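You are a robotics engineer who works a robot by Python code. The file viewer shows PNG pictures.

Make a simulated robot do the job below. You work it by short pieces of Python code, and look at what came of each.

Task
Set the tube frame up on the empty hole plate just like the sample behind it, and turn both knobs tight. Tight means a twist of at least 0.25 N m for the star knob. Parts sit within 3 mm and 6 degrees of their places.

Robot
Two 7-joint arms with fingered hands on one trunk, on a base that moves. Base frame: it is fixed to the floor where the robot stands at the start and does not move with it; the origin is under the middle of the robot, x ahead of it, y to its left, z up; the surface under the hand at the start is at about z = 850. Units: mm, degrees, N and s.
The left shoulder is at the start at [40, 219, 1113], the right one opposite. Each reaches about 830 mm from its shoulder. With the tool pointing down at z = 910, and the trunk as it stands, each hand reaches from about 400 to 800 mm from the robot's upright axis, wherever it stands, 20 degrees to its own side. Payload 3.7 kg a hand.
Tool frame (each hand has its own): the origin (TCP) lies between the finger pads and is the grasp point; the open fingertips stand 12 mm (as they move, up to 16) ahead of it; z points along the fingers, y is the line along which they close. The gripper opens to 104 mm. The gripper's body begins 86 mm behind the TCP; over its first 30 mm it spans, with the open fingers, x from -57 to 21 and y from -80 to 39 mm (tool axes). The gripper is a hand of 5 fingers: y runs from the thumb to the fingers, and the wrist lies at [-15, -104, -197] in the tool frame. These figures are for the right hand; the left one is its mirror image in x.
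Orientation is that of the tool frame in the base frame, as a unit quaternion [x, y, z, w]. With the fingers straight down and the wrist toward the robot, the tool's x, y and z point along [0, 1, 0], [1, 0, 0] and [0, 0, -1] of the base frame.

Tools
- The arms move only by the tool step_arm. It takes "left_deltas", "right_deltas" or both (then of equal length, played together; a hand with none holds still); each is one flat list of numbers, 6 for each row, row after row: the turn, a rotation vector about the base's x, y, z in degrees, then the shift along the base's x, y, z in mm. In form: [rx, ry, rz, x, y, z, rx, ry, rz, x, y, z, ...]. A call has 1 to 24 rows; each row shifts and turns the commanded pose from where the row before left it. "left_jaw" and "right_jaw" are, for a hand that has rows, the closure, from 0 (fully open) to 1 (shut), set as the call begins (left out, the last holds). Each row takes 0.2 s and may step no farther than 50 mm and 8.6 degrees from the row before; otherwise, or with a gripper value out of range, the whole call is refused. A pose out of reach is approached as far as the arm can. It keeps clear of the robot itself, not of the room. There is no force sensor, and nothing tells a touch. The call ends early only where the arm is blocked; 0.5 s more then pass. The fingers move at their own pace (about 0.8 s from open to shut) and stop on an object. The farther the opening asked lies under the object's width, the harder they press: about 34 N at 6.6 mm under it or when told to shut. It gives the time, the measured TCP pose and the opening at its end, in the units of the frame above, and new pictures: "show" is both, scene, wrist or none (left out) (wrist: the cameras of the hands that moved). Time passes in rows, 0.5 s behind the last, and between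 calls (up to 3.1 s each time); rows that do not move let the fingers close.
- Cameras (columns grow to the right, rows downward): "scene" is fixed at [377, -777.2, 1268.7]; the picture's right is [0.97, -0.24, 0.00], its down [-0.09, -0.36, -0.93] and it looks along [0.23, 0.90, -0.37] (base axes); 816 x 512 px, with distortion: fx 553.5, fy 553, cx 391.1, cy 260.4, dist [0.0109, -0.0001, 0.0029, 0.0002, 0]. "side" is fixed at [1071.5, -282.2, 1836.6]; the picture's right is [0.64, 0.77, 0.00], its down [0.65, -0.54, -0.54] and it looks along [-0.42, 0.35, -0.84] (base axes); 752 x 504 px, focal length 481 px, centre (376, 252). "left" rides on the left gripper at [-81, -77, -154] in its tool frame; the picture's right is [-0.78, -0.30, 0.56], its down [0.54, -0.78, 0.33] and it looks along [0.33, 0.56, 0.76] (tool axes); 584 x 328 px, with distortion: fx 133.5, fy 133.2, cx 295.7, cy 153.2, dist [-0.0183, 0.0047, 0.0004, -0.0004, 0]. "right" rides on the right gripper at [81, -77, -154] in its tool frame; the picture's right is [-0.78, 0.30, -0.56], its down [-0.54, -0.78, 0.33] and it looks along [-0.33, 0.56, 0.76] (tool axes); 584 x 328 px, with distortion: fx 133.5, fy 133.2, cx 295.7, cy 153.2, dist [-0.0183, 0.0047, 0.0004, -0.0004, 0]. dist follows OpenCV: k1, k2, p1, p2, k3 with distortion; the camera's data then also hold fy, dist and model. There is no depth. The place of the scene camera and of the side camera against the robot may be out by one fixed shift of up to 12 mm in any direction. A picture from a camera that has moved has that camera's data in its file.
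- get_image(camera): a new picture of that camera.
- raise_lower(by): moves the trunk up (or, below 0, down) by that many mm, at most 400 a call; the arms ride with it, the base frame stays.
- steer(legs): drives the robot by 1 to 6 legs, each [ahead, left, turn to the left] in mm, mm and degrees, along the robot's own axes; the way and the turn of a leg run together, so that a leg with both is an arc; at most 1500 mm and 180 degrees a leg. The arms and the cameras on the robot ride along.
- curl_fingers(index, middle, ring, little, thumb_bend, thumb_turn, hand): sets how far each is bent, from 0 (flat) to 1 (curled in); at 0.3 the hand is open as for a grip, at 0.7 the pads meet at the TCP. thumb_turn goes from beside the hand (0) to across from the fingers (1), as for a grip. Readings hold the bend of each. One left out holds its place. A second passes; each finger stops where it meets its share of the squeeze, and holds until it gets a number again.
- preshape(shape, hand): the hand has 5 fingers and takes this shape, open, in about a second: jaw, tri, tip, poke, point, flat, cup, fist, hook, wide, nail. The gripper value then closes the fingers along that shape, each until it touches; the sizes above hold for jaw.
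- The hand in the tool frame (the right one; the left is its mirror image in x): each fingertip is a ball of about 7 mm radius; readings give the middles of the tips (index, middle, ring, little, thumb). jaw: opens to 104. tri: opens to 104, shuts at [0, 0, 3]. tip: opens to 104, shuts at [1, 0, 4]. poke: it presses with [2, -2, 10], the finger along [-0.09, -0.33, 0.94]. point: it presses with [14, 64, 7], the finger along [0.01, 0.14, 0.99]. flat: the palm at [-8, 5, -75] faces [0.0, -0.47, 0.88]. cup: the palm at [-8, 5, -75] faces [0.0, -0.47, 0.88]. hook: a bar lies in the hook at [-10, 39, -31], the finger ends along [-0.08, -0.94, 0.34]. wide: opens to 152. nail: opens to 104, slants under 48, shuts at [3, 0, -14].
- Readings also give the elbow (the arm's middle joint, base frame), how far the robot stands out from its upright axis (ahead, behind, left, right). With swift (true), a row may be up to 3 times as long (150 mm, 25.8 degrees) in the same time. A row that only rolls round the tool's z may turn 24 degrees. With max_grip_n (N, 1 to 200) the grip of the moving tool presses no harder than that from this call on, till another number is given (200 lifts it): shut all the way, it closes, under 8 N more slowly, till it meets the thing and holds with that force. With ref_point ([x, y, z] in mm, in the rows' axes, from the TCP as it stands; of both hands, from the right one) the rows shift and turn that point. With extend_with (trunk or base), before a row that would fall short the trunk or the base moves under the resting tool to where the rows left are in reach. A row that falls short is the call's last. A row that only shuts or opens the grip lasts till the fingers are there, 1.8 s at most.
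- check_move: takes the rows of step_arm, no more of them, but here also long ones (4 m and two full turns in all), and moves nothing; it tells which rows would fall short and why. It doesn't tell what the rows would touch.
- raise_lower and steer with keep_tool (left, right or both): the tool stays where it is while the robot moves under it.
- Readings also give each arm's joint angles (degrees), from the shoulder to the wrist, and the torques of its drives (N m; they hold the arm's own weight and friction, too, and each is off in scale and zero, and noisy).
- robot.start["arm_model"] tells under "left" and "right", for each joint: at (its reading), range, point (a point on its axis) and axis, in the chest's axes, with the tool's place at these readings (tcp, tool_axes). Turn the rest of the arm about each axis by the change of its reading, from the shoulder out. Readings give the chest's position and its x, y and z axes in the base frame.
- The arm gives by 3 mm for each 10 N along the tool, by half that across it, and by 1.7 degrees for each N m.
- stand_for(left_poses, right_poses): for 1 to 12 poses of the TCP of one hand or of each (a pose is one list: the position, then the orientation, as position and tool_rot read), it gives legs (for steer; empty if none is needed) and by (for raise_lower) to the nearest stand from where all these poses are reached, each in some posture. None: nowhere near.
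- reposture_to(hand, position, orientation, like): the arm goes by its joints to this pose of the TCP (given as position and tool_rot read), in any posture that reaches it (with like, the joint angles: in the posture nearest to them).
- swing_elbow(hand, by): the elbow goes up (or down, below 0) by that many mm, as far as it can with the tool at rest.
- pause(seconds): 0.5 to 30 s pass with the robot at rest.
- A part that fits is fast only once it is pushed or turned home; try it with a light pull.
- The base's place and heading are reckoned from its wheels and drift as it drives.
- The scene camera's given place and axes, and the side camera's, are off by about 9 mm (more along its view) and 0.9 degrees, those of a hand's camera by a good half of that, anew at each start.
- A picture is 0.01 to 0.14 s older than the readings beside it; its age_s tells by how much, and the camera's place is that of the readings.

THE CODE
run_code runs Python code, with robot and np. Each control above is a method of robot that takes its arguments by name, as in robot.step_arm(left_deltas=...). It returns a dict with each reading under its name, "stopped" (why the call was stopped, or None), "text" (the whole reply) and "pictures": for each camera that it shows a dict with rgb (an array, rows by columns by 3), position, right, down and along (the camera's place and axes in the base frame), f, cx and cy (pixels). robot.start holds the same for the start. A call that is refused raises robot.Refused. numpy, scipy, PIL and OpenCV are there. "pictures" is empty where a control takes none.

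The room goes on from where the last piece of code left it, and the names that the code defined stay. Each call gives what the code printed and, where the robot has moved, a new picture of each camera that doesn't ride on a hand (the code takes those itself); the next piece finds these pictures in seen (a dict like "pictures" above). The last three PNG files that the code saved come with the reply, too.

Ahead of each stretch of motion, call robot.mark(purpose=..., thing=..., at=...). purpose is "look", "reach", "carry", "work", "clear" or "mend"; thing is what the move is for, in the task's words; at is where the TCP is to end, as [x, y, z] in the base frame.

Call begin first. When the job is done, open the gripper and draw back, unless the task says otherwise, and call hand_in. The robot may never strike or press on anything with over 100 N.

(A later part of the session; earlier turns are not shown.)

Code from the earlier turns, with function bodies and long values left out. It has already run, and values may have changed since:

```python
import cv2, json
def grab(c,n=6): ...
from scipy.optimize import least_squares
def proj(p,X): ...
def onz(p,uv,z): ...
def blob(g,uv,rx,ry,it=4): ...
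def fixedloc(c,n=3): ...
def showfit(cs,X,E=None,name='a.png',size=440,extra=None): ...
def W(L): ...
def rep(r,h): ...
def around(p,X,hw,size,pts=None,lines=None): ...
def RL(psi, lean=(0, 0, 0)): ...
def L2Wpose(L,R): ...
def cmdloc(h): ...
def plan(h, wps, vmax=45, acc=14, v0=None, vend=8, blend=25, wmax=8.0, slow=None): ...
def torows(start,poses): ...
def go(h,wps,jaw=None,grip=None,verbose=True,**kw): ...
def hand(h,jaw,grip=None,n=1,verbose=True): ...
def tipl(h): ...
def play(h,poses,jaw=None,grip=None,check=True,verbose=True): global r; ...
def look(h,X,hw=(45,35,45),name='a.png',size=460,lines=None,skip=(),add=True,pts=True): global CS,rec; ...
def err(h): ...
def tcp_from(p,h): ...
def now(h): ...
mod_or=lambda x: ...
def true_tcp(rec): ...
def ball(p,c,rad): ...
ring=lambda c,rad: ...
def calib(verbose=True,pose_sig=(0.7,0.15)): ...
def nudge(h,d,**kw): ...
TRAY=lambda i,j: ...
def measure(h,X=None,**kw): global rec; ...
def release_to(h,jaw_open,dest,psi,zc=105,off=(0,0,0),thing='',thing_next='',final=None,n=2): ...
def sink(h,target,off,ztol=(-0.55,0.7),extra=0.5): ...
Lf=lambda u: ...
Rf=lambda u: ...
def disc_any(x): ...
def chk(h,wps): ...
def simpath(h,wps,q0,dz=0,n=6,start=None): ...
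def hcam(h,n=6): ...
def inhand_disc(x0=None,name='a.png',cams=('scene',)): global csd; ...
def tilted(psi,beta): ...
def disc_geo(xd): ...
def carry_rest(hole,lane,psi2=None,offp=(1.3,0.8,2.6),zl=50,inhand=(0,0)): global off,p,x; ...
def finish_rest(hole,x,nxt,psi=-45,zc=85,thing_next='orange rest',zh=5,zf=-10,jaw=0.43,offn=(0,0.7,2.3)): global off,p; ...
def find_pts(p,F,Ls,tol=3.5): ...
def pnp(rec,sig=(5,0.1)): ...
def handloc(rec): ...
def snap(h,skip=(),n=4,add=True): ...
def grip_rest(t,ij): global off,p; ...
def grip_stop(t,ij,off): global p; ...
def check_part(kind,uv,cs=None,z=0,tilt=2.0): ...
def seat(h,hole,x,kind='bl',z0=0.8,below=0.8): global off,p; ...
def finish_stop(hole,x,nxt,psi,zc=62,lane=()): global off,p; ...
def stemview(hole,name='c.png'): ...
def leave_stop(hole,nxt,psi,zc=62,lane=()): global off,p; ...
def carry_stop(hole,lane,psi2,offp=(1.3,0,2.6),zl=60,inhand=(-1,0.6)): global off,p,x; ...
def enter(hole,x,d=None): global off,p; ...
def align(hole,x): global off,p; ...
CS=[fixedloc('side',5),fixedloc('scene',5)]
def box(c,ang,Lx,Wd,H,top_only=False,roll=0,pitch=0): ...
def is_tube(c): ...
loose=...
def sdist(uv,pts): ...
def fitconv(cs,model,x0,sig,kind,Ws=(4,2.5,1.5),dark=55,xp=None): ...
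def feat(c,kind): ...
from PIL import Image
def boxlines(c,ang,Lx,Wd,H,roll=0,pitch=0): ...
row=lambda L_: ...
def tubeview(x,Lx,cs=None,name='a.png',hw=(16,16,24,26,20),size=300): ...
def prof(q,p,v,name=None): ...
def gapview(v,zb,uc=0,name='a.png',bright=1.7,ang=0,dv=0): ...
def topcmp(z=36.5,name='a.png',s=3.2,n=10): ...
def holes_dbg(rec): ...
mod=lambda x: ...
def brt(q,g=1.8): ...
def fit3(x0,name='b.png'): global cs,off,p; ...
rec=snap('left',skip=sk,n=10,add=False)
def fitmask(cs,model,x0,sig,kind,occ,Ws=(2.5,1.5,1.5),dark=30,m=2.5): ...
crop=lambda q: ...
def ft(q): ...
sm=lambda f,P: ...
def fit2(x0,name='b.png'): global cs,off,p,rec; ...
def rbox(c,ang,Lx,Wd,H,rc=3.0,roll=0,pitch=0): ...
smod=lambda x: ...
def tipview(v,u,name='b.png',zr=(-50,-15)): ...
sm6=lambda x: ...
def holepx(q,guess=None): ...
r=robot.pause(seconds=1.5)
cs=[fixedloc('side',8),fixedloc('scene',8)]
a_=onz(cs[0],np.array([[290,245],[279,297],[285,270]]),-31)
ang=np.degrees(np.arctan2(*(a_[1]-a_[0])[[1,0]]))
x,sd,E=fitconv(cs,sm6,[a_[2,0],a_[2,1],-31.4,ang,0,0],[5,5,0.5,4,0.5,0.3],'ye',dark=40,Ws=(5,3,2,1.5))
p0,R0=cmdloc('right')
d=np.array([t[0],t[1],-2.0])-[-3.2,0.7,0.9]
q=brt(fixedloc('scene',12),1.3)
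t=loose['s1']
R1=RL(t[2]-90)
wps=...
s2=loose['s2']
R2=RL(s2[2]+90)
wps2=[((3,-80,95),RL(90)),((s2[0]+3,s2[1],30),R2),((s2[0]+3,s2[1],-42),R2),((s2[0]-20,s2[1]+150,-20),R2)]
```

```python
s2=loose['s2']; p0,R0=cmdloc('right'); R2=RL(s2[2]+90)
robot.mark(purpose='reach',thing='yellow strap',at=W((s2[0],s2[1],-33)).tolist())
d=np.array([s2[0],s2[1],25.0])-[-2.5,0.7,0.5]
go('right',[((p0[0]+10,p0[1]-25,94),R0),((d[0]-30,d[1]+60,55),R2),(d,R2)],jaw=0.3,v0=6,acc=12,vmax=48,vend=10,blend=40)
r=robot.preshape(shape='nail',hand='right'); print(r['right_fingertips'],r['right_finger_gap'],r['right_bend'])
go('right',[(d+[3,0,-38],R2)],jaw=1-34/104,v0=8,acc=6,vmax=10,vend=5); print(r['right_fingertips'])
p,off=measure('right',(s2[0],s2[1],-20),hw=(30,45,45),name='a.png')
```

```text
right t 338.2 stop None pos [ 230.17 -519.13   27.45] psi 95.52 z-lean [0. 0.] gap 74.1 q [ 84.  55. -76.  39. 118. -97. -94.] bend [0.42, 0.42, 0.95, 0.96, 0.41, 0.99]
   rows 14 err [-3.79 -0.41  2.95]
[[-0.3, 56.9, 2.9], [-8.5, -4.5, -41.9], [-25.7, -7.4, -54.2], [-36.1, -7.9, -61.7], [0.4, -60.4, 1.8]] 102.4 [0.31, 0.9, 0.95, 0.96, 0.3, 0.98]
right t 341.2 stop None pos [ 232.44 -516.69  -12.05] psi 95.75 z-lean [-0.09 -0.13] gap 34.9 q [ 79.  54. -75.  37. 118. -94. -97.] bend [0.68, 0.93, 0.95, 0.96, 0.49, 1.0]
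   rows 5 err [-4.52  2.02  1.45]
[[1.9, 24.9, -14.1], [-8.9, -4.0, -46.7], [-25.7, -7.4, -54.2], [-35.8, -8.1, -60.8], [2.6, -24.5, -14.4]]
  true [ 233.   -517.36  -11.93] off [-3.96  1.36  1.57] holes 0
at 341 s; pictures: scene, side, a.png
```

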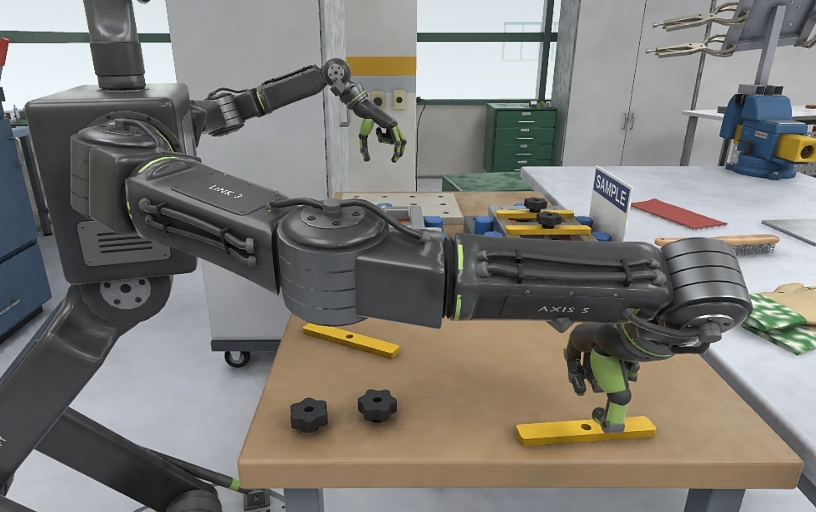

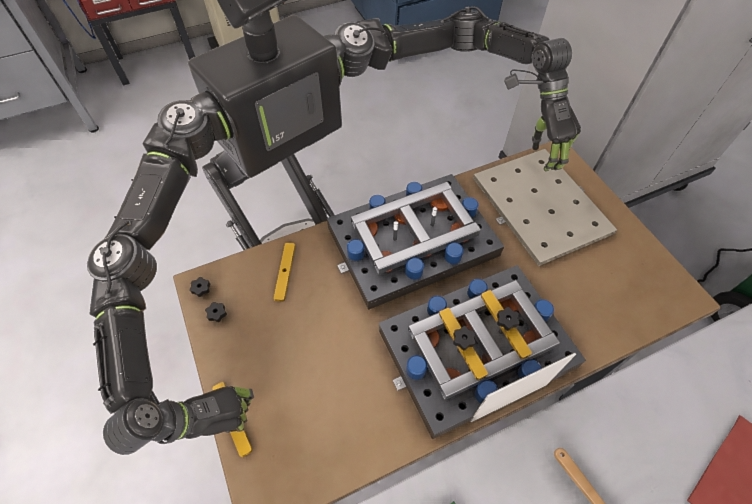

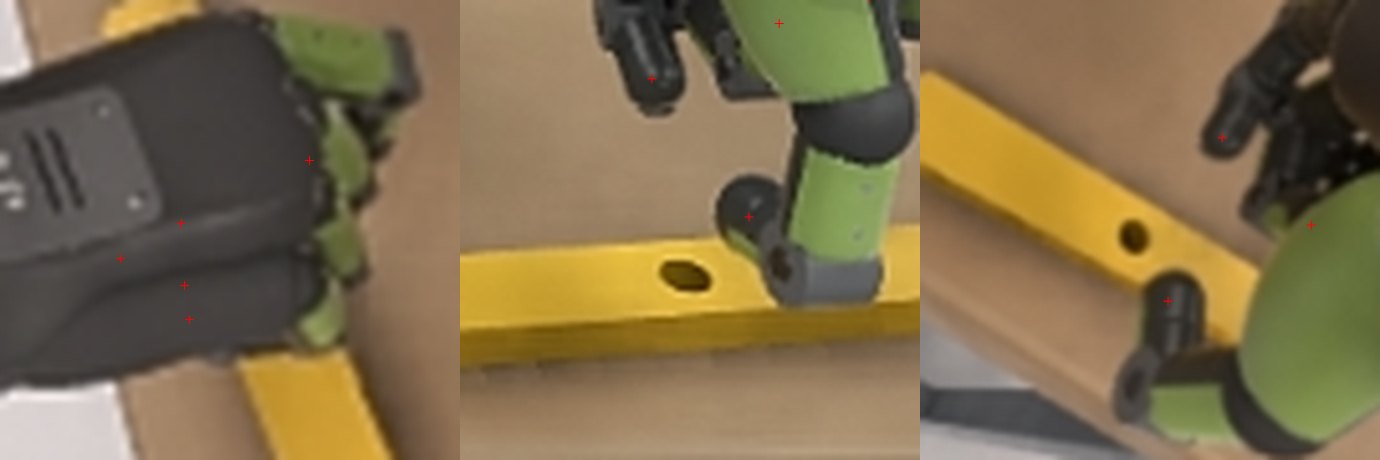

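```python
q=brt(fixedloc('scene',16),2.2); T=tipl('right'); print(T)
hc=brt(CS[2],2.0)
Image.fromarray(np.vstack([np.hstack([around(q,T[0],18,500),around(q,T[4],24,500),around(hc,T[0],16,500)]),np.hstack([around(q,T[0],18,500,T[[0]]),around(q,T[4],24,500,T[[4]]),around(hc,T[4],20,500)])])).save('a.png')
x,sd,E=fitconv(CS,sm6,[s2[0],s2[1],-31.2,s2[2],0,0],[3,3,0.5,2,0.5,0.3],'ye',dark=40); print(x,sd,[len(e) for e in E])
hp=blob(CS[2]['rgb'][...,0].astype(float),proj(CS[2],x[:3])[0],4.4,5); print(onz(CS[2],hp[None],-31.2))
```

```text
[[ 228.08 -492.07    2.  ]
 [ 241.77 -519.67   34.65]
 [ 258.84 -521.36   42.12]
 [ 268.97 -521.03   48.71]
 [ 232.33 -541.3     2.41]]
[ 231.32 -517.67  -31.34    5.72    1.39   -0.13] [0.15 0.19 0.16 0.17 0.49 0.15] [54, 185, 60]
[[ 231.18 -517.11  -31.2 ]]
at 341 s; pictures: a.png
```

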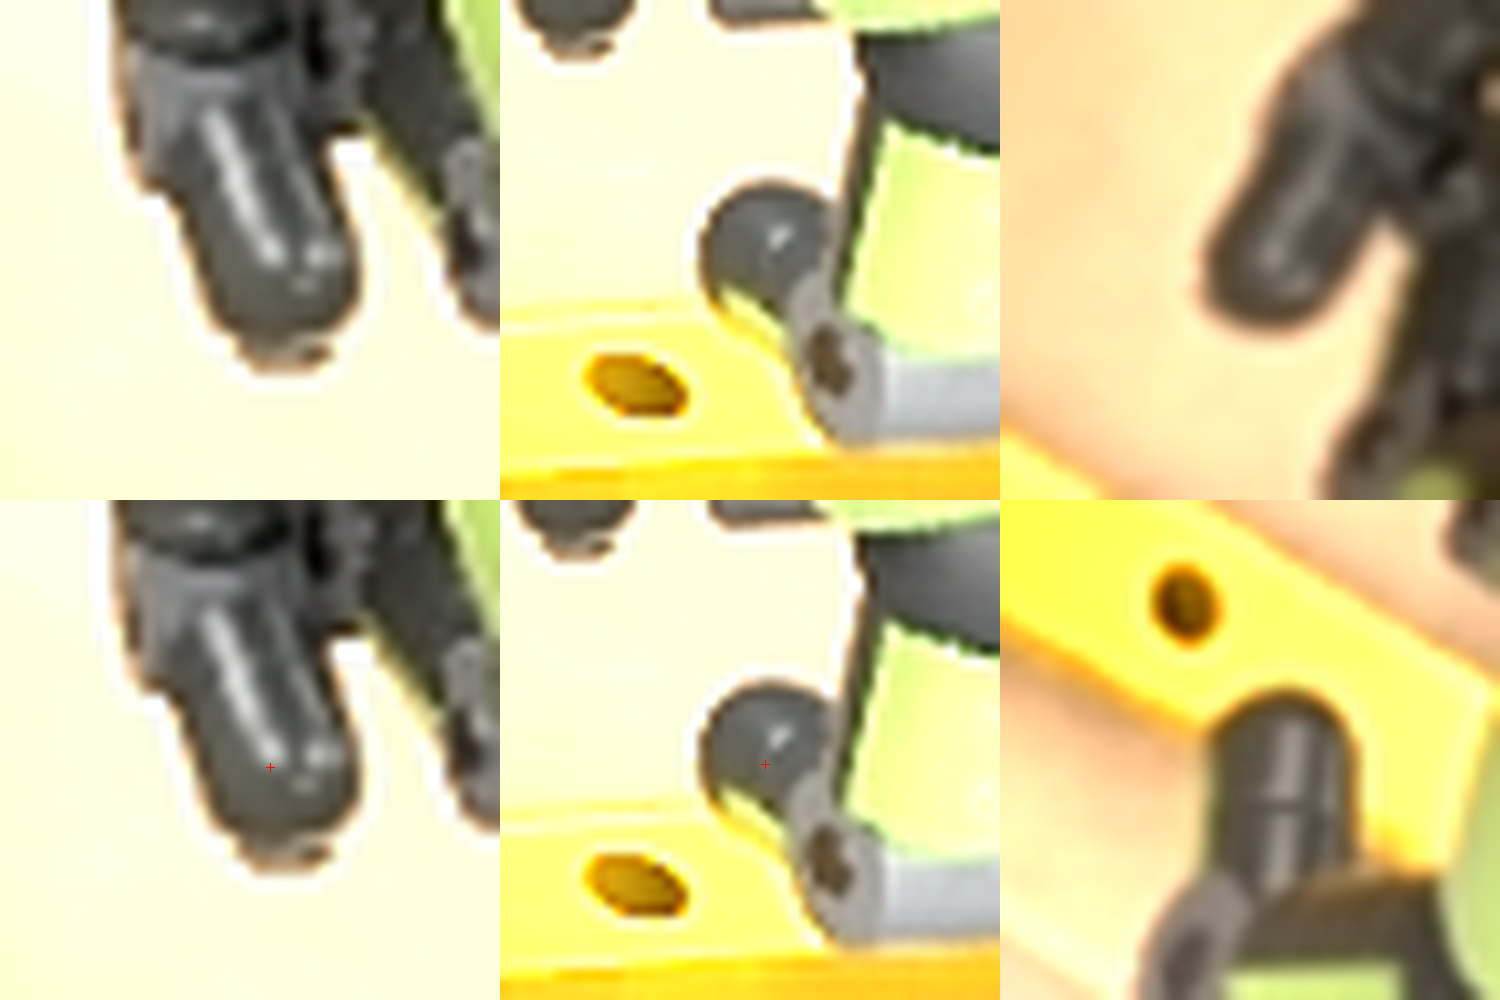

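```python
z0=p[2]
nudge('right',(0.4,0.4,-36.2),v0=6,acc=4,vend=1.5,vmax=10); print(r['right_fingertips'])
p,off=measure('right',(s2[0],s2[1],-33),hw=(30,40,40),name='a.png'); print(tipl('right')[[0,4]],'sank',z0-p[2]); print(r['right_joint torques'])
```

```text
right t 342.6 stop None pos [ 234.09 -517.51  -49.45] psi 95.86 z-lean [-0.09 -0.13] gap 34.9 q [  75.   51.  -74.   33.  118.  -92. -101.] bend [0.68, 0.93, 0.95, 0.96, 0.49, 1.0]
   rows 5 err [-3.27  0.81  0.25]
[[1.9, 24.9, -14.1], [-8.9, -4.0, -46.7], [-25.7, -7.4, -54.2], [-35.8, -8.1, -60.8], [2.6, -24.5, -14.4]]
  true [ 234.   -519.15  -48.73] off [-3.36 -0.83  0.97] holes 0
[[ 229.68 -492.9   -35.4 ]
 [ 234.03 -542.11  -34.99]] sank 36.79999713567352
[14.0, 3.6, 4.14, 0.21, 0.72, -0.05, 0.02]
at 343 s; pictures: scene, side, a.png
```

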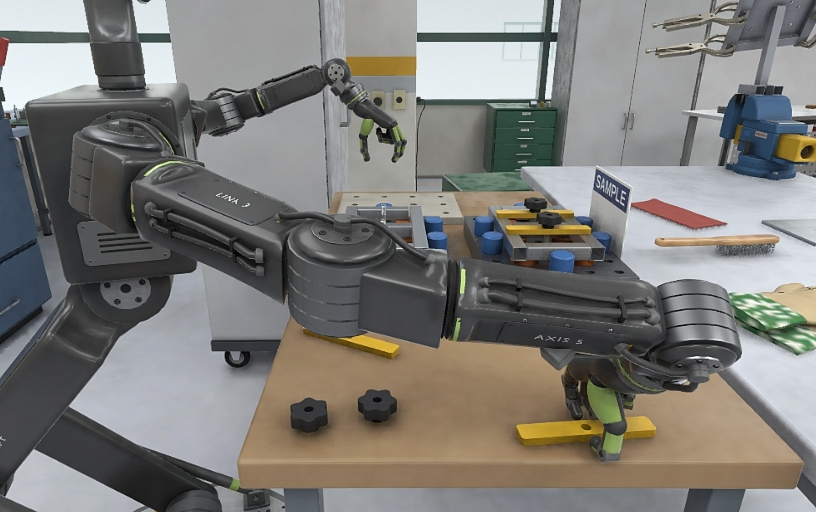

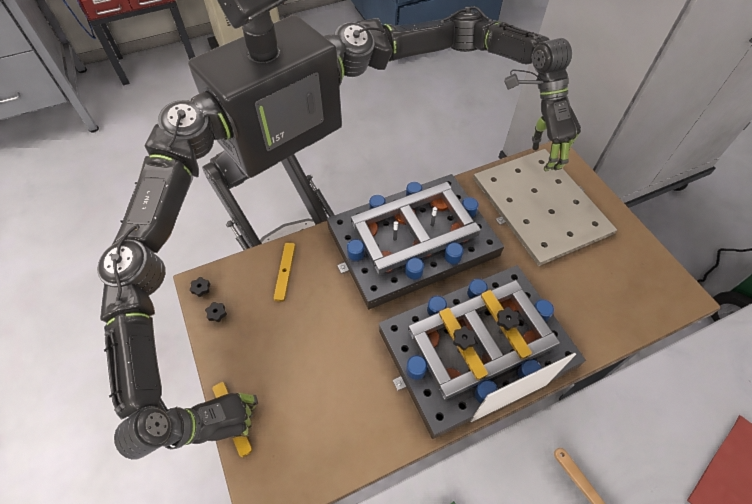

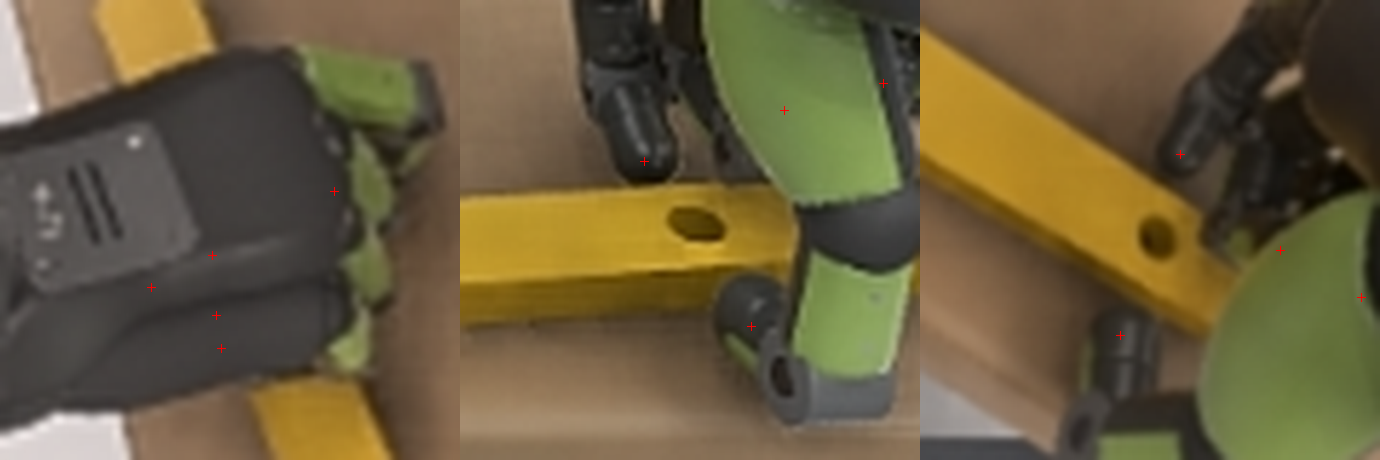

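```python
def scenepatch(X,hw=14,n=12):
    q=fixedloc('scene',n); c=proj(q,X)[0]; return q,c
def regshift(qa,qb,c,hw=14):
    g=lambda q:cv2.GaussianBlur(q['rgb'].astype(np.float32).mean(2),(0,0),0.7)
    fa,fb=g(qa),g(qb); ys,xs=np.mgrid[-hw:hw+1,-hw:hw+1]; P=np.c_[xs.ravel()+c[0],ys.ravel()+c[1]]
    s=least_squares(lambda v:(sm(fb,P+v[:2])*v[2]+v[3]-sm(fa,P))/3,[0.01,0.01,1,0],loss='soft_l1'); return s.x[:2]
hc0=grab('right',10); g0=proj(CS[2],x[:3])[0]; h0=blob(hc0['rgb'][...,0].astype(float),g0,4.8,5.4)
qs0=fixedloc('scene',10); pth=tipl('right')[4]
nudge('right',(0,0,-1.5),vend=1.5,acc=1.5); print(r['right_fingertips'],r['right_joint torques'])
hc1=grab('right',10); h1=blob(hc1['rgb'][...,0].astype(float),g0,4.8,5.4); qs1=fixedloc('scene',10)
print('hole px shift',h1-h0,'expected per mm',proj(CS[2],x[:3]+[0,0,1])[0]-g0)
for nm,X_,hw in(('thumb joint',pth+[3,-25,8],6),('thumb base',pth+[0,-15,60],9),('wrist',pth+[20,-80,150],14)):
    c=proj(qs0,X_)[0]; print(nm,c.round(),regshift(qs0,qs1,c,hw),'per mm',(proj(qs0,X_-[0,0,1])[0]-c))
```

```text
right t 343.1 stop None pos [ 234.16 -517.39  -49.45] psi 95.75 z-lean [0. 0.] gap 35.2 q [  75.   51.  -74.   33.  118.  -92. -102.] bend [0.69, 0.93, 0.95, 0.96, 0.49, 1.0]
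   rows 1 err [-3.2   0.93  1.75]
[[2.1, 23.7, -14.0], [-8.9, -4.0, -46.7], [-25.7, -7.4, -54.2], [-35.8, -8.1, -60.8], [2.6, -24.5, -14.4]] [13.36, 2.58, 3.5, -0.13, 0.45, -0.11, -0.02]
hole px shift [ 0.77 -0.41] expected per mm [ 0.44 -0.15]
thumb joint [608. 455.] [-0.1   1.71] per mm [-0.14  0.78]
thumb base [608. 406.] [-0.55  0.66] per mm [-0.14  0.82]
wrist [675. 365.] [-1.09  1.21] per mm [-0.22  1.02]
at 343 s; pictures: scene, side
```

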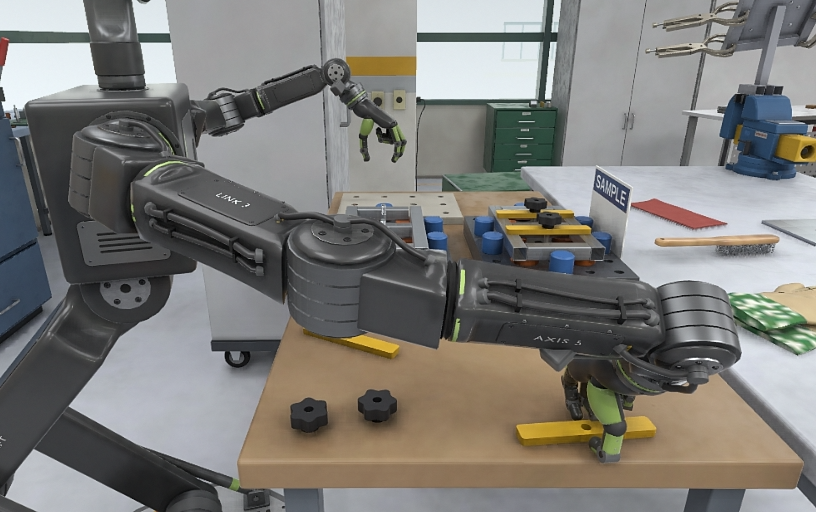

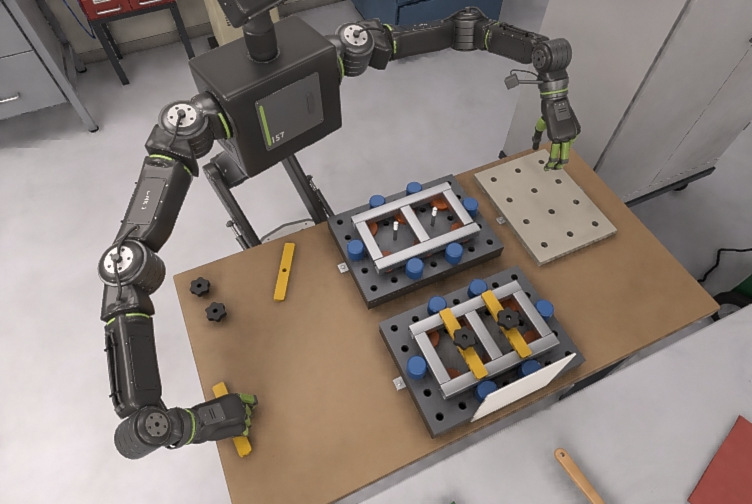

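```python
hand('right',1.0,grip=7,n=6); print(r['right_fingertips'],r['right_joint torques'])
p,off=measure('right',(s2[0],s2[1],-33),hw=(30,30,30),name='a.png'); print(tipl('right')[[0,4]])
x,sd,E=fitconv(CS,sm6,[231.3,-517.6,-31.2,5.7,0,0],[3,3,2,2,3,2],'ye',dark=40); print(x,sd,[len(e) for e in E])
```

```text
right t 345.3 stop None pos [ 234.21 -517.17  -49.05] psi 95.75 z-lean [0. 0.] gap 19.2 q [  75.   51.  -74.   33.  118.  -92. -102.] bend [0.72, 1.0, 1.0, 1.0, 0.5, 1.0]
   rows 6 err [-3.15  1.15  2.15]
[[2.9, 18.0, -13.8], [-8.6, -3.3, -57.9], [-25.2, -5.6, -63.9], [-37.3, -6.1, -69.9], [2.7, -18.0, -14.7]] [12.89, 3.31, 3.27, -0.25, 0.28, -0.14, -0.04]
  true [ 234.35 -518.11  -48.48] off [-3.01  0.2   2.72] holes 0
[[ 229.52 -499.55  -35.25]
 [ 233.33 -535.35  -34.35]]
[ 231.31 -518.15  -31.36    5.83    1.4    -0.06] [0.14 0.15 0.14 0.13 0.55 0.13] [55, 158, 77]
at 345 s; pictures: scene, side, a.png
```

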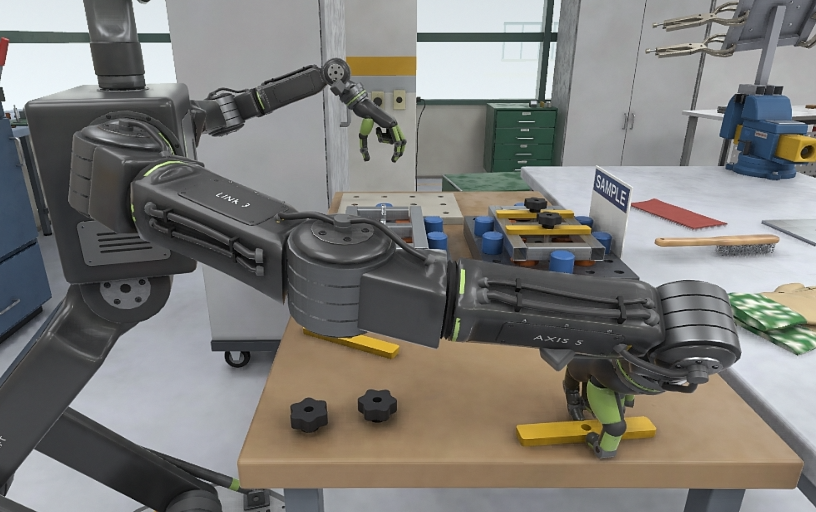

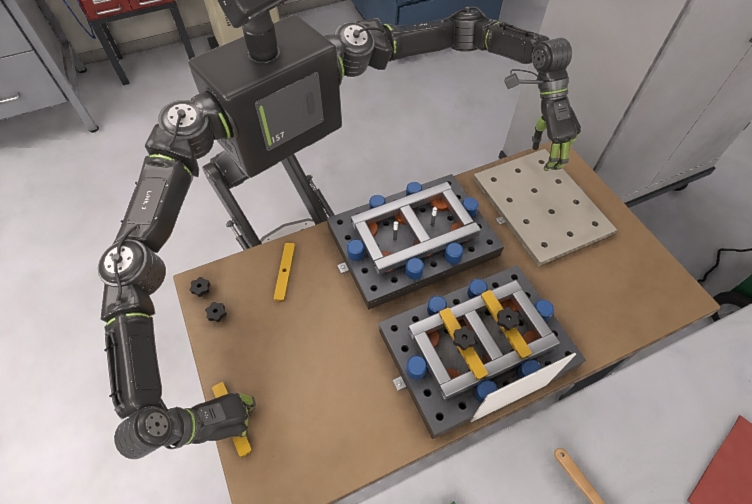

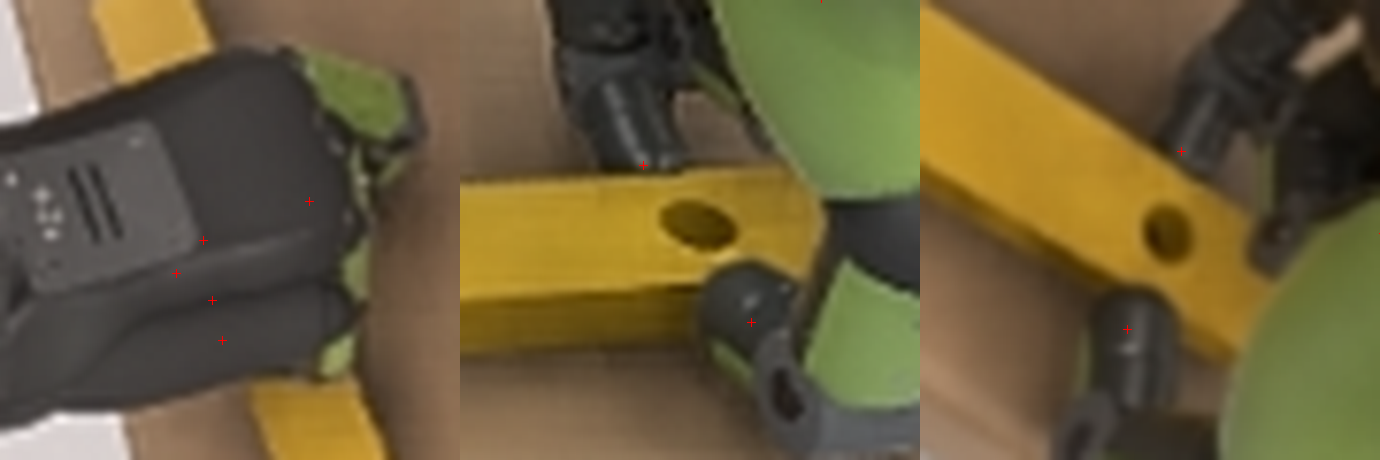

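```python
robot.mark(purpose='carry',thing='yellow strap',at=W((0,50,30)).tolist())
hc0=grab('right',10); h0=blob(hc0['rgb'][...,0].astype(float),proj(CS[2],x[:3])[0],4.8,5.6); x0=x.copy(); pg=p.copy()
nudge('right',(0,0,11),v0=3,acc=3,vend=4,vmax=5); print(r['right_fingertips'],r['right_joint torques'])
p,off=measure('right',(s2[0],s2[1],-25),hw=(45,90,40),name='a.png')
x,sd,E=fitconv(CS,sm6,[231.3,-517.6,-22,5.7,0,0],[3,3,3,2,5,5],'ye',dark=40,Ws=(6,4,2.5,1.5)); print(x,sd,[len(e) for e in E])
h1=blob(CS[2]['rgb'][...,0].astype(float),h0,4.8,5.6); print(h0,h1-h0)
```

```text
right t 346.4 stop None pos [ 233.24 -517.83  -40.55] psi 95.75 z-lean [-0.09 -0.13] gap 18.9 q [  76.   52.  -74.   34.  117.  -92. -100.] bend [0.72, 1.0, 1.0, 1.0, 0.5, 1.0]
   rows 3 err [-4.11  0.49 -0.35]
[[2.7, 17.6, -13.1], [-9.4, -2.7, -58.7], [-24.7, -5.1, -64.9], [-37.3, -6.1, -69.9], [2.7, -18.0, -14.7]] [15.69, 3.53, 4.86, 0.41, 0.91, -0.28, 0.07]
  true [ 233.44 -518.56  -41.4 ] off [-3.92 -0.24 -1.2 ] holes 0
[ 230.79 -518.56  -23.97    5.75    1.21   -0.83] [0.14 0.12 0.12 0.11 0.55 0.11] [58, 147, 92]
[301.89 175.23] [-0.14  0.04]
at 346 s; pictures: scene, side, a.png
```

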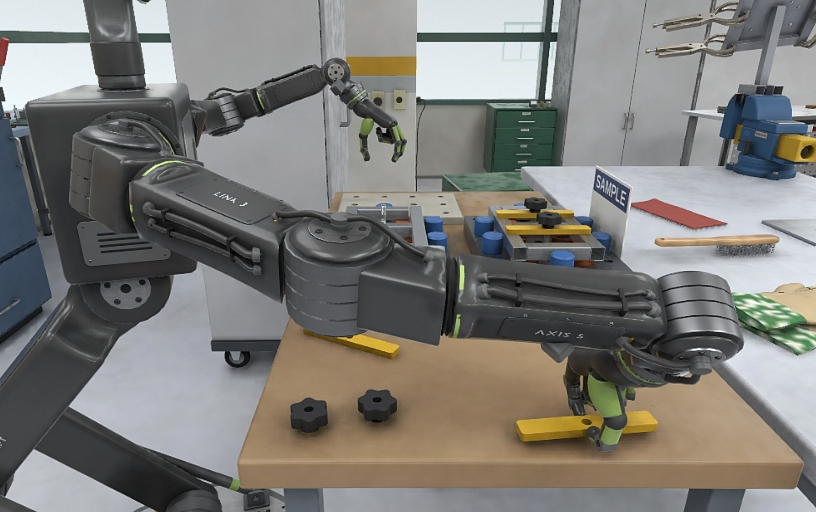

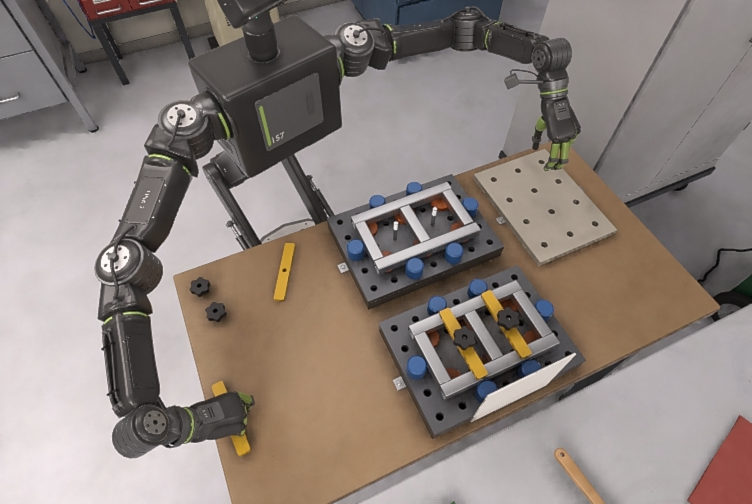

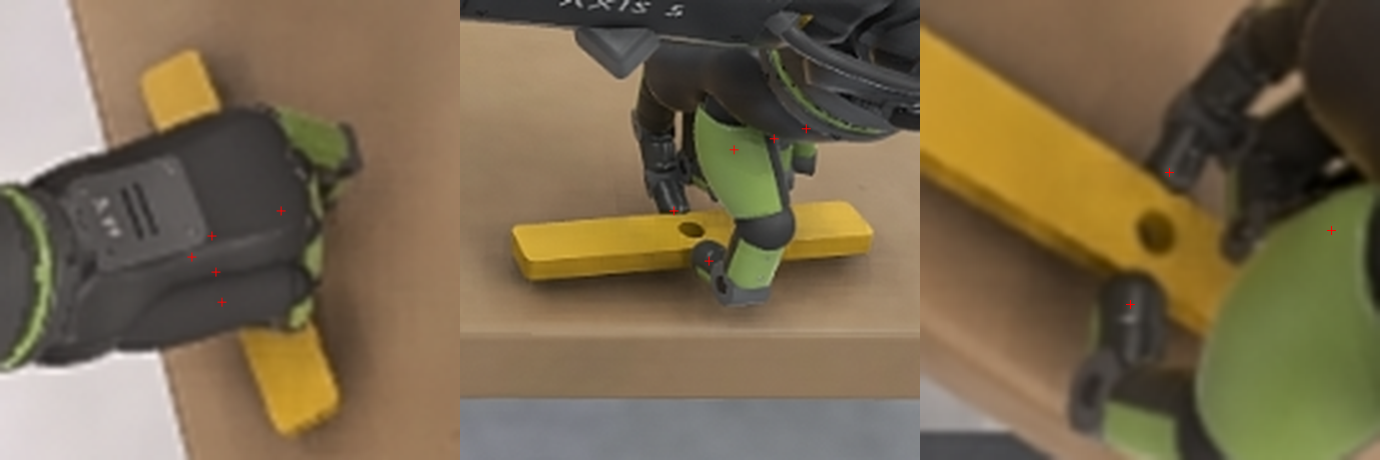

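```python
p0,R0=cmdloc('right'); R1=RL(91.0)
go('right',[((p0[0]-10,p0[1]+30,p0[2]+5),R0),((128,-290,p0[2]+14),R1)],v0=3,acc=5,vmax=28,vend=6,blend=30); print(r['right_fingertips'],r['right_joint torques'])
p,off=measure('right',(125,-290,-10),hw=(45,70,40),name='a.png')
x,sd,E=fitconv(CS,sm6,[p[0]-2.6,p[1],p[2]+17.4,1,0,0],[3,3,3,2,5,5],'ye',dark=40,Ws=(6,4,2.5,1.5)); print(x,sd,[len(e) for e in E],x[:3]-p)
h2=blob(CS[2]['rgb'][...,0].astype(float),h0,4.8,5.6); print(h0,h2-h0)
```

```text
right t 350.2 stop None pos [ 124.38 -288.35  -23.95] psi 90.91 z-lean [ 0.37 -0.18] gap 18.9 q [ 75.  59. -79.  97. 107. -60. -46.] bend [0.72, 1.0, 1.0, 1.0, 0.5, 1.0]
   rows 14 err [-3.62  1.65  2.25]
[[2.7, 17.6, -13.1], [-9.4, -2.7, -58.7], [-24.7, -5.1, -64.9], [-37.3, -6.1, -69.9], [2.7, -18.0, -14.7]] [13.22, 2.25, 8.11, 0.51, 0.7, 0.71, -0.03]
  true [ 124.23 -290.68  -23.14] off [-3.77 -0.68  3.06] holes 2
[ 121.2  -289.61   -6.7     1.28    0.41   -1.81] [0.16 0.17 0.13 0.18 0.53 0.15] [47, 135, 96] [-3.03  1.07 16.44]
[301.89 175.23] [-0.06  0.11]
at 350 s; pictures: scene, side, a.png
```

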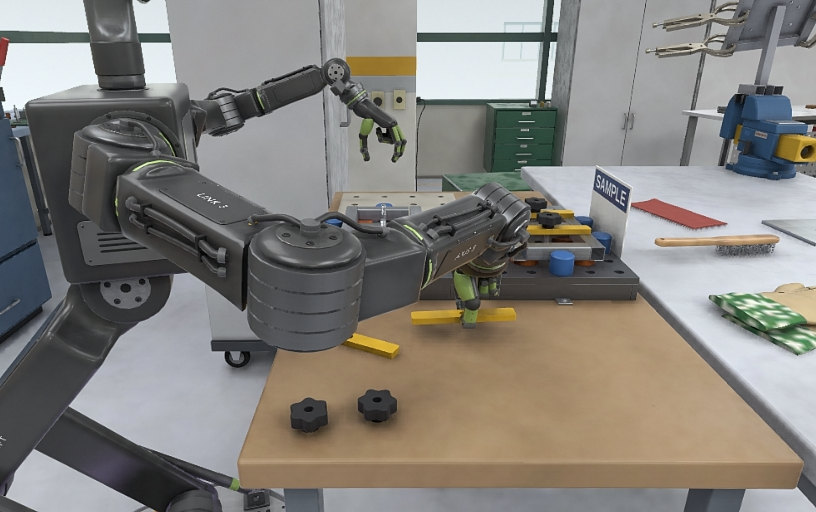

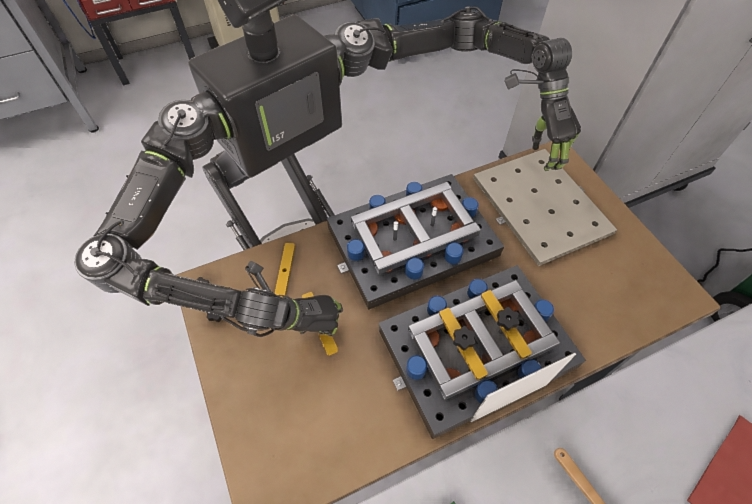

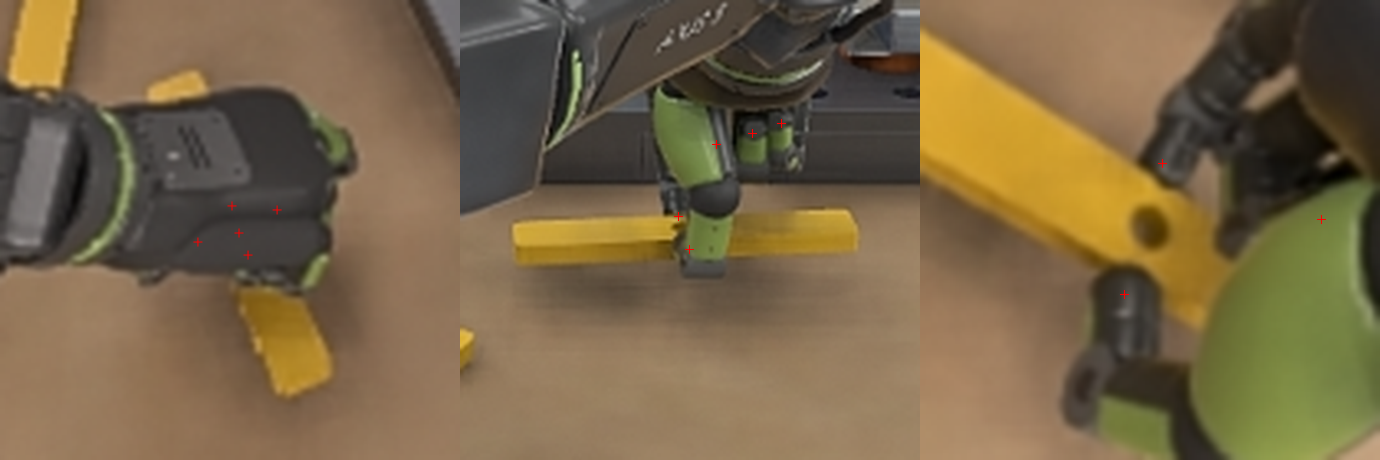

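```python
p0,R0=cmdloc('right'); R1=RL(89.8,(0,1.6,0)); d=np.array([2.6,49.5,60.3])-[-3.2,1.0,0.0]
wps=[((p0[0]-4,p0[1]+8,58),R0),((45,-110,71),R1),((d[0],d[1],69),R1),(d,R1)]
go('right',wps,v0=3,acc=5,vmax=28,vend=2,blend=30); print(r['right_fingertips'])
p,off=measure('right',(0,50,70),hw=(45,60,40),name='a.png'); holes_dbg(rec)
x,sd,E=fitconv(CS,sm6,[p[0]-2.6,p[1]+0.5,p[2]+16.9,0,0,0],[3,3,3,2,4,3],'ye',dark=40); print(x,sd,[len(e) for e in E],x[:3]-p)
hp=blob(CS[2]['rgb'][...,0].astype(float),h0,4.8,5.6); print(hp-h0,onz(CS[2],hp[None],x[2]))
showfit(CS,sm6(x),E,'b.png',size=500)
```

```text
right t 354.8 stop None pos [ 1.36 48.47 61.65] psi 89.99 z-lean [-1.49 -0.07] gap 19.1 q [ 90.   9. -84.  88.  89. -58.   5.] bend [0.72, 1.0, 1.0, 1.0, 0.5, 1.0]
   rows 21 err [-4.44 -0.03  1.35]
[[3.5, 16.8, -14.4], [-9.4, -2.7, -58.7], [-25.8, -4.4, -66.2], [-37.3, -6.1, -69.9], [2.7, -18.0, -14.7]]
  true [ 1.89 48.8  60.78] off [-3.91  0.3   0.48] holes 4
[(np.int64(-2), np.int64(-2)), (np.int64(-2), np.int64(0)), (np.int64(-2), np.int64(2)), (np.int64(-2), np.int64(3))] [[0.05, 0.02], [-0.08, -0.05], [-0.02, -0.09], [0.05, 0.11]]
[-0.56 48.71 78.47  0.68  1.45 -1.7 ] [0.17 0.24 0.3  0.23 1.05 0.32] [42, 54, 108] [-2.45 -0.09 17.69]
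[-0.22  0.22] [[-0.55 48.37 78.47]]
at 355 s; pictures: scene, side, a.png, b.png
```

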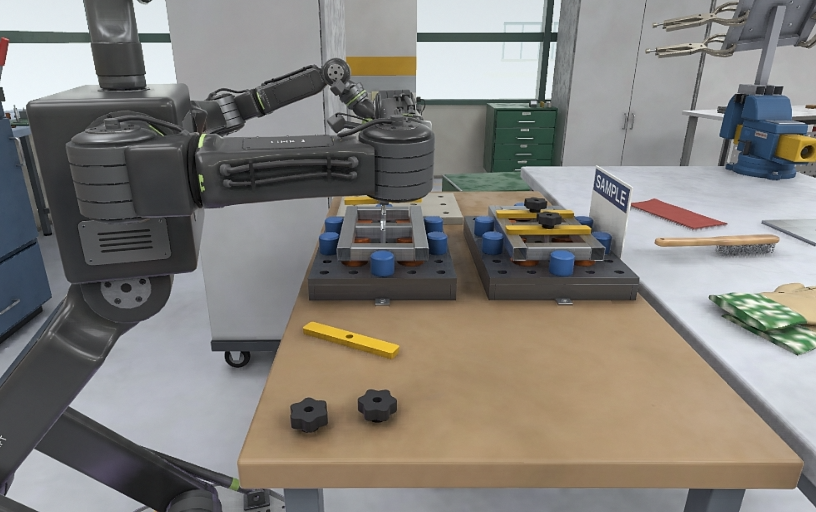

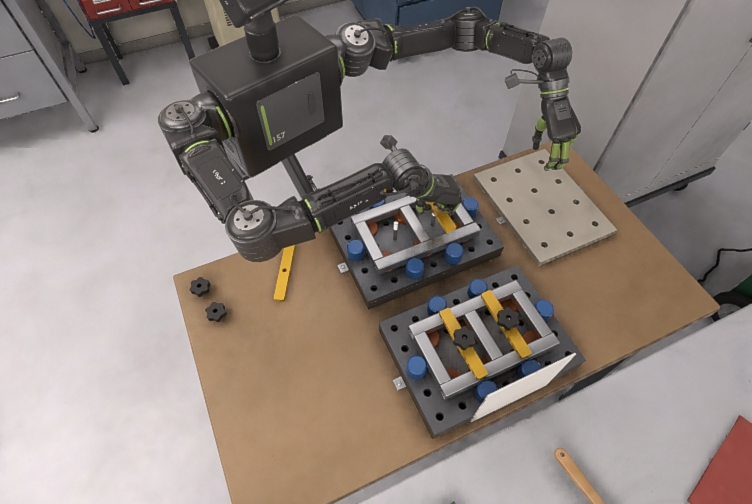

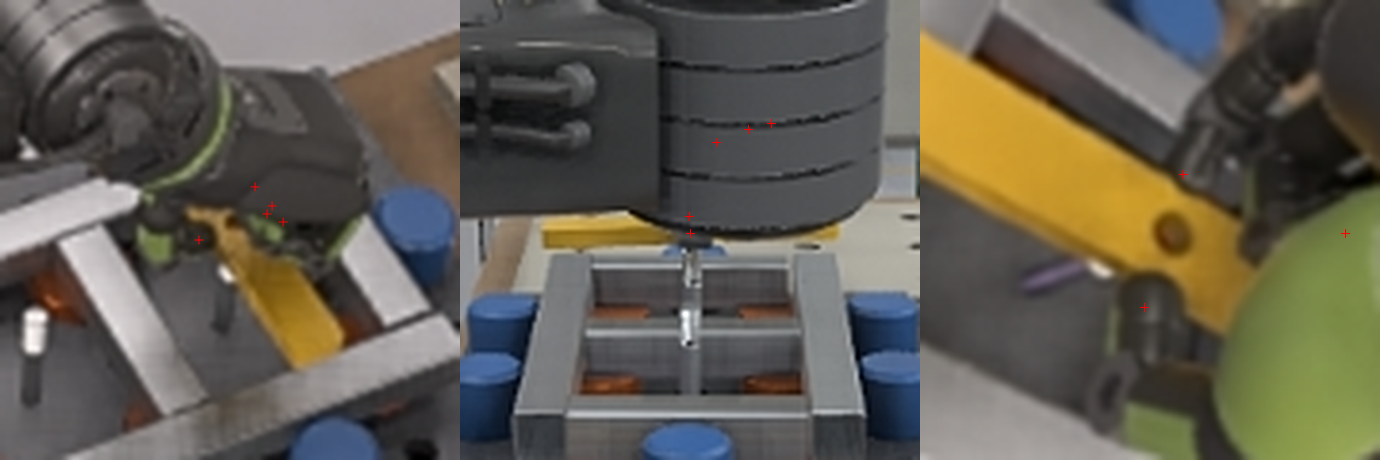

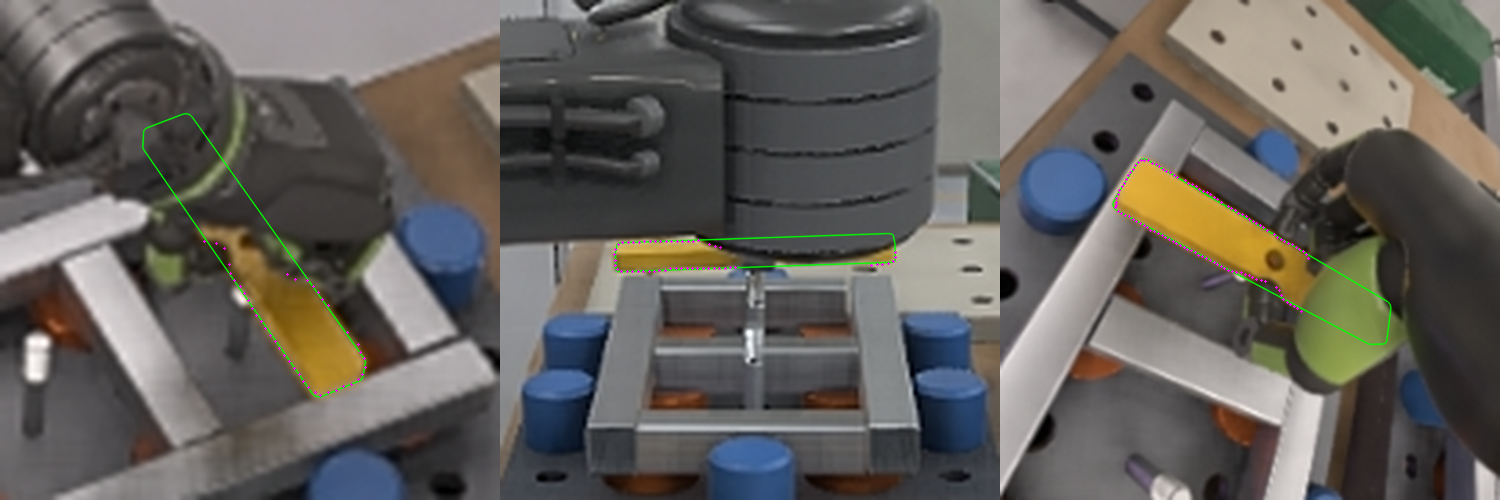

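```python
def strapfit(v0,name='b.png',dz=17.3):
    global p,off,x,hp
    p,off=measure('right',(0,v0,60),hw=(45,60,40),name=None)
    x,sd,E=fitconv(CS,sm6,[p[0]-2.5,p[1],p[2]+dz,0,0,0],[3,3,3,2,4,3],'ye',dark=40); print('strap',x,sd[:3],[len(e) for e in E],'in hand',x[:3]-p)
    hp=blob(CS[2]['rgb'][...,0].astype(float),h0,4.8,5.6)
    if hp is not None: print('hole px',hp-h0,onz(CS[2],hp[None],x[2]))
    ls=[ring((0,v0,64),5),ring((0,v0,42),5),ring((0,v0,0),4),ring(x[:3],5.5)]
    hc=brt(CS[2],1.4)
    Image.fromarray(np.hstack([around(hc,(0,v0,55),24,480),around(hc,(0,v0,55),24,480,None,ls),around(brt(CS[1],1.4),(0,v0,60),50,480)])).save(name)
p0,R0=cmdloc('right'); R1=RL(89.3,(0,3.2,0))
go('right',[(p0+[-0.1,1.3,-3.0],R1)],vend=1.5,acc=1.5)
strapfit(50)
```

```text
right t 355.7 stop None pos [ 1.73 51.46 58.05] psi 89.53 z-lean [-3.18 -0.39] gap 19.1 q [ 90.   8. -84.  86.  90. -59.   5.] bend [0.72, 1.0, 1.0, 1.0, 0.5, 1.0]
   rows 3 err [-3.97  1.66  0.75]
  true [ 2.42 49.65 57.64] off [-3.28 -0.15  0.34] holes 3
strap [ 0.34 50.13 74.3  -0.2   1.23 -0.7 ] [0.17 0.26 0.34] [38, 50, 102] in hand [-2.09  0.48 16.66]
hole px [-0.33  0.28] [[ 0.93 49.83 74.3 ]]
at 356 s; pictures: scene, side, b.png
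```

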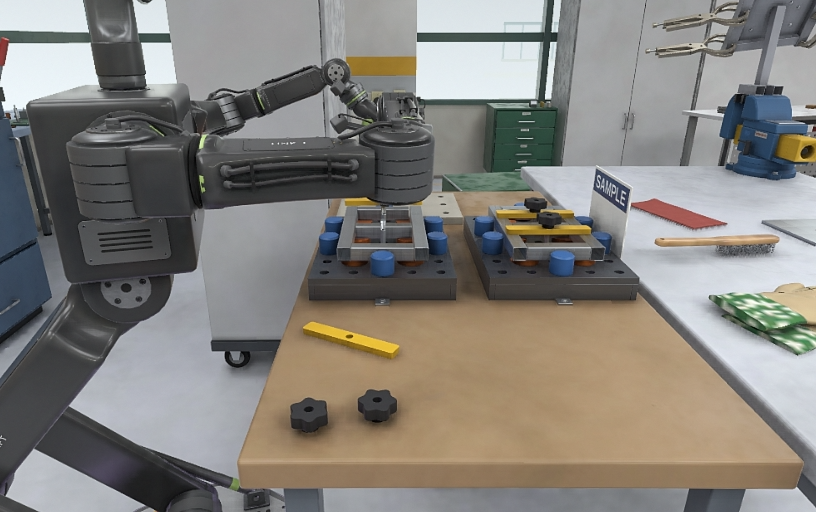

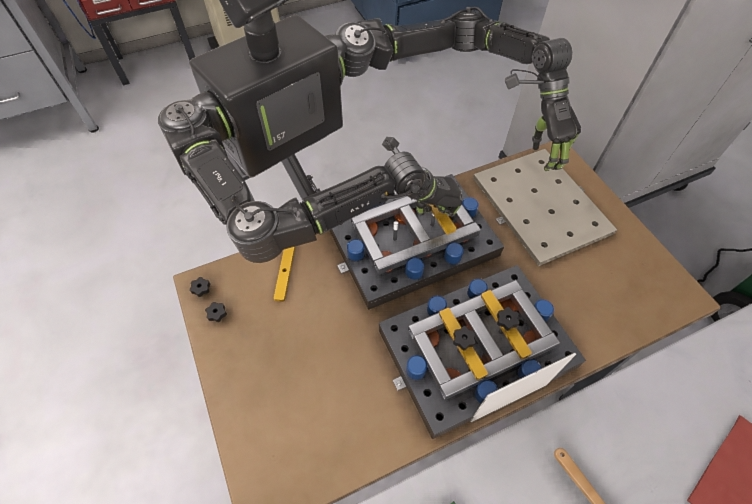

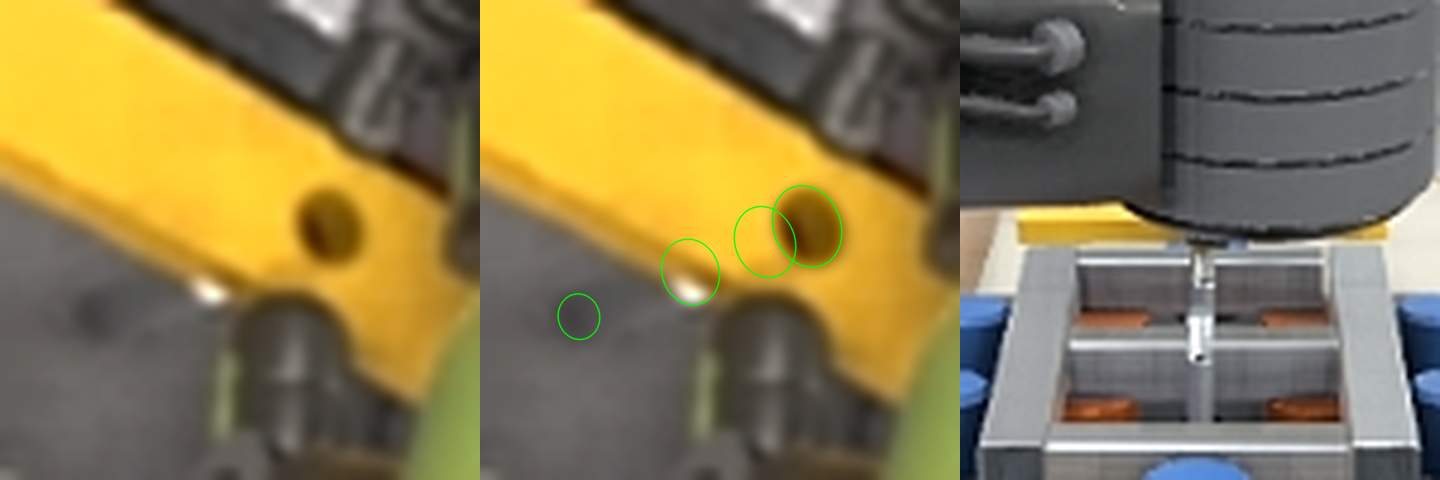

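```python
z0=p[2]; p0,R0=cmdloc('right')
go('right',[(p0+[-0.5,0,-0.6],R0),(p0+[-0.5,0,-6.0],R0)],v0=1.2,vend=1.8,acc=1.0,vmax=2,blend=0.3)
strapfit(50); print('sank',z0-p[2])
```

```text
right t 356.8 stop None pos [ 2.32 51.19 51.45] psi 89.53 z-lean [-3.18 -0.39] gap 19.1 q [ 89.   8. -85.  87.  89. -58.   5.] bend [0.72, 1.0, 1.0, 1.0, 0.5, 1.0]
   rows 4 err [-2.88  1.39  0.15]
  true [ 1.32 50.41 50.74] off [-3.88  0.61 -0.56] holes 3
strap [-0.62 50.72 67.99  0.51 -2.31  0.45] [0.17 0.22 0.26] [36, 75, 82] in hand [-1.94  0.31 17.25]
hole px [-0.18  0.11] [[-0.36 50.53 67.99]]
sank 6.8963006701459335
at 357 s; pictures: scene, side, b.png
```

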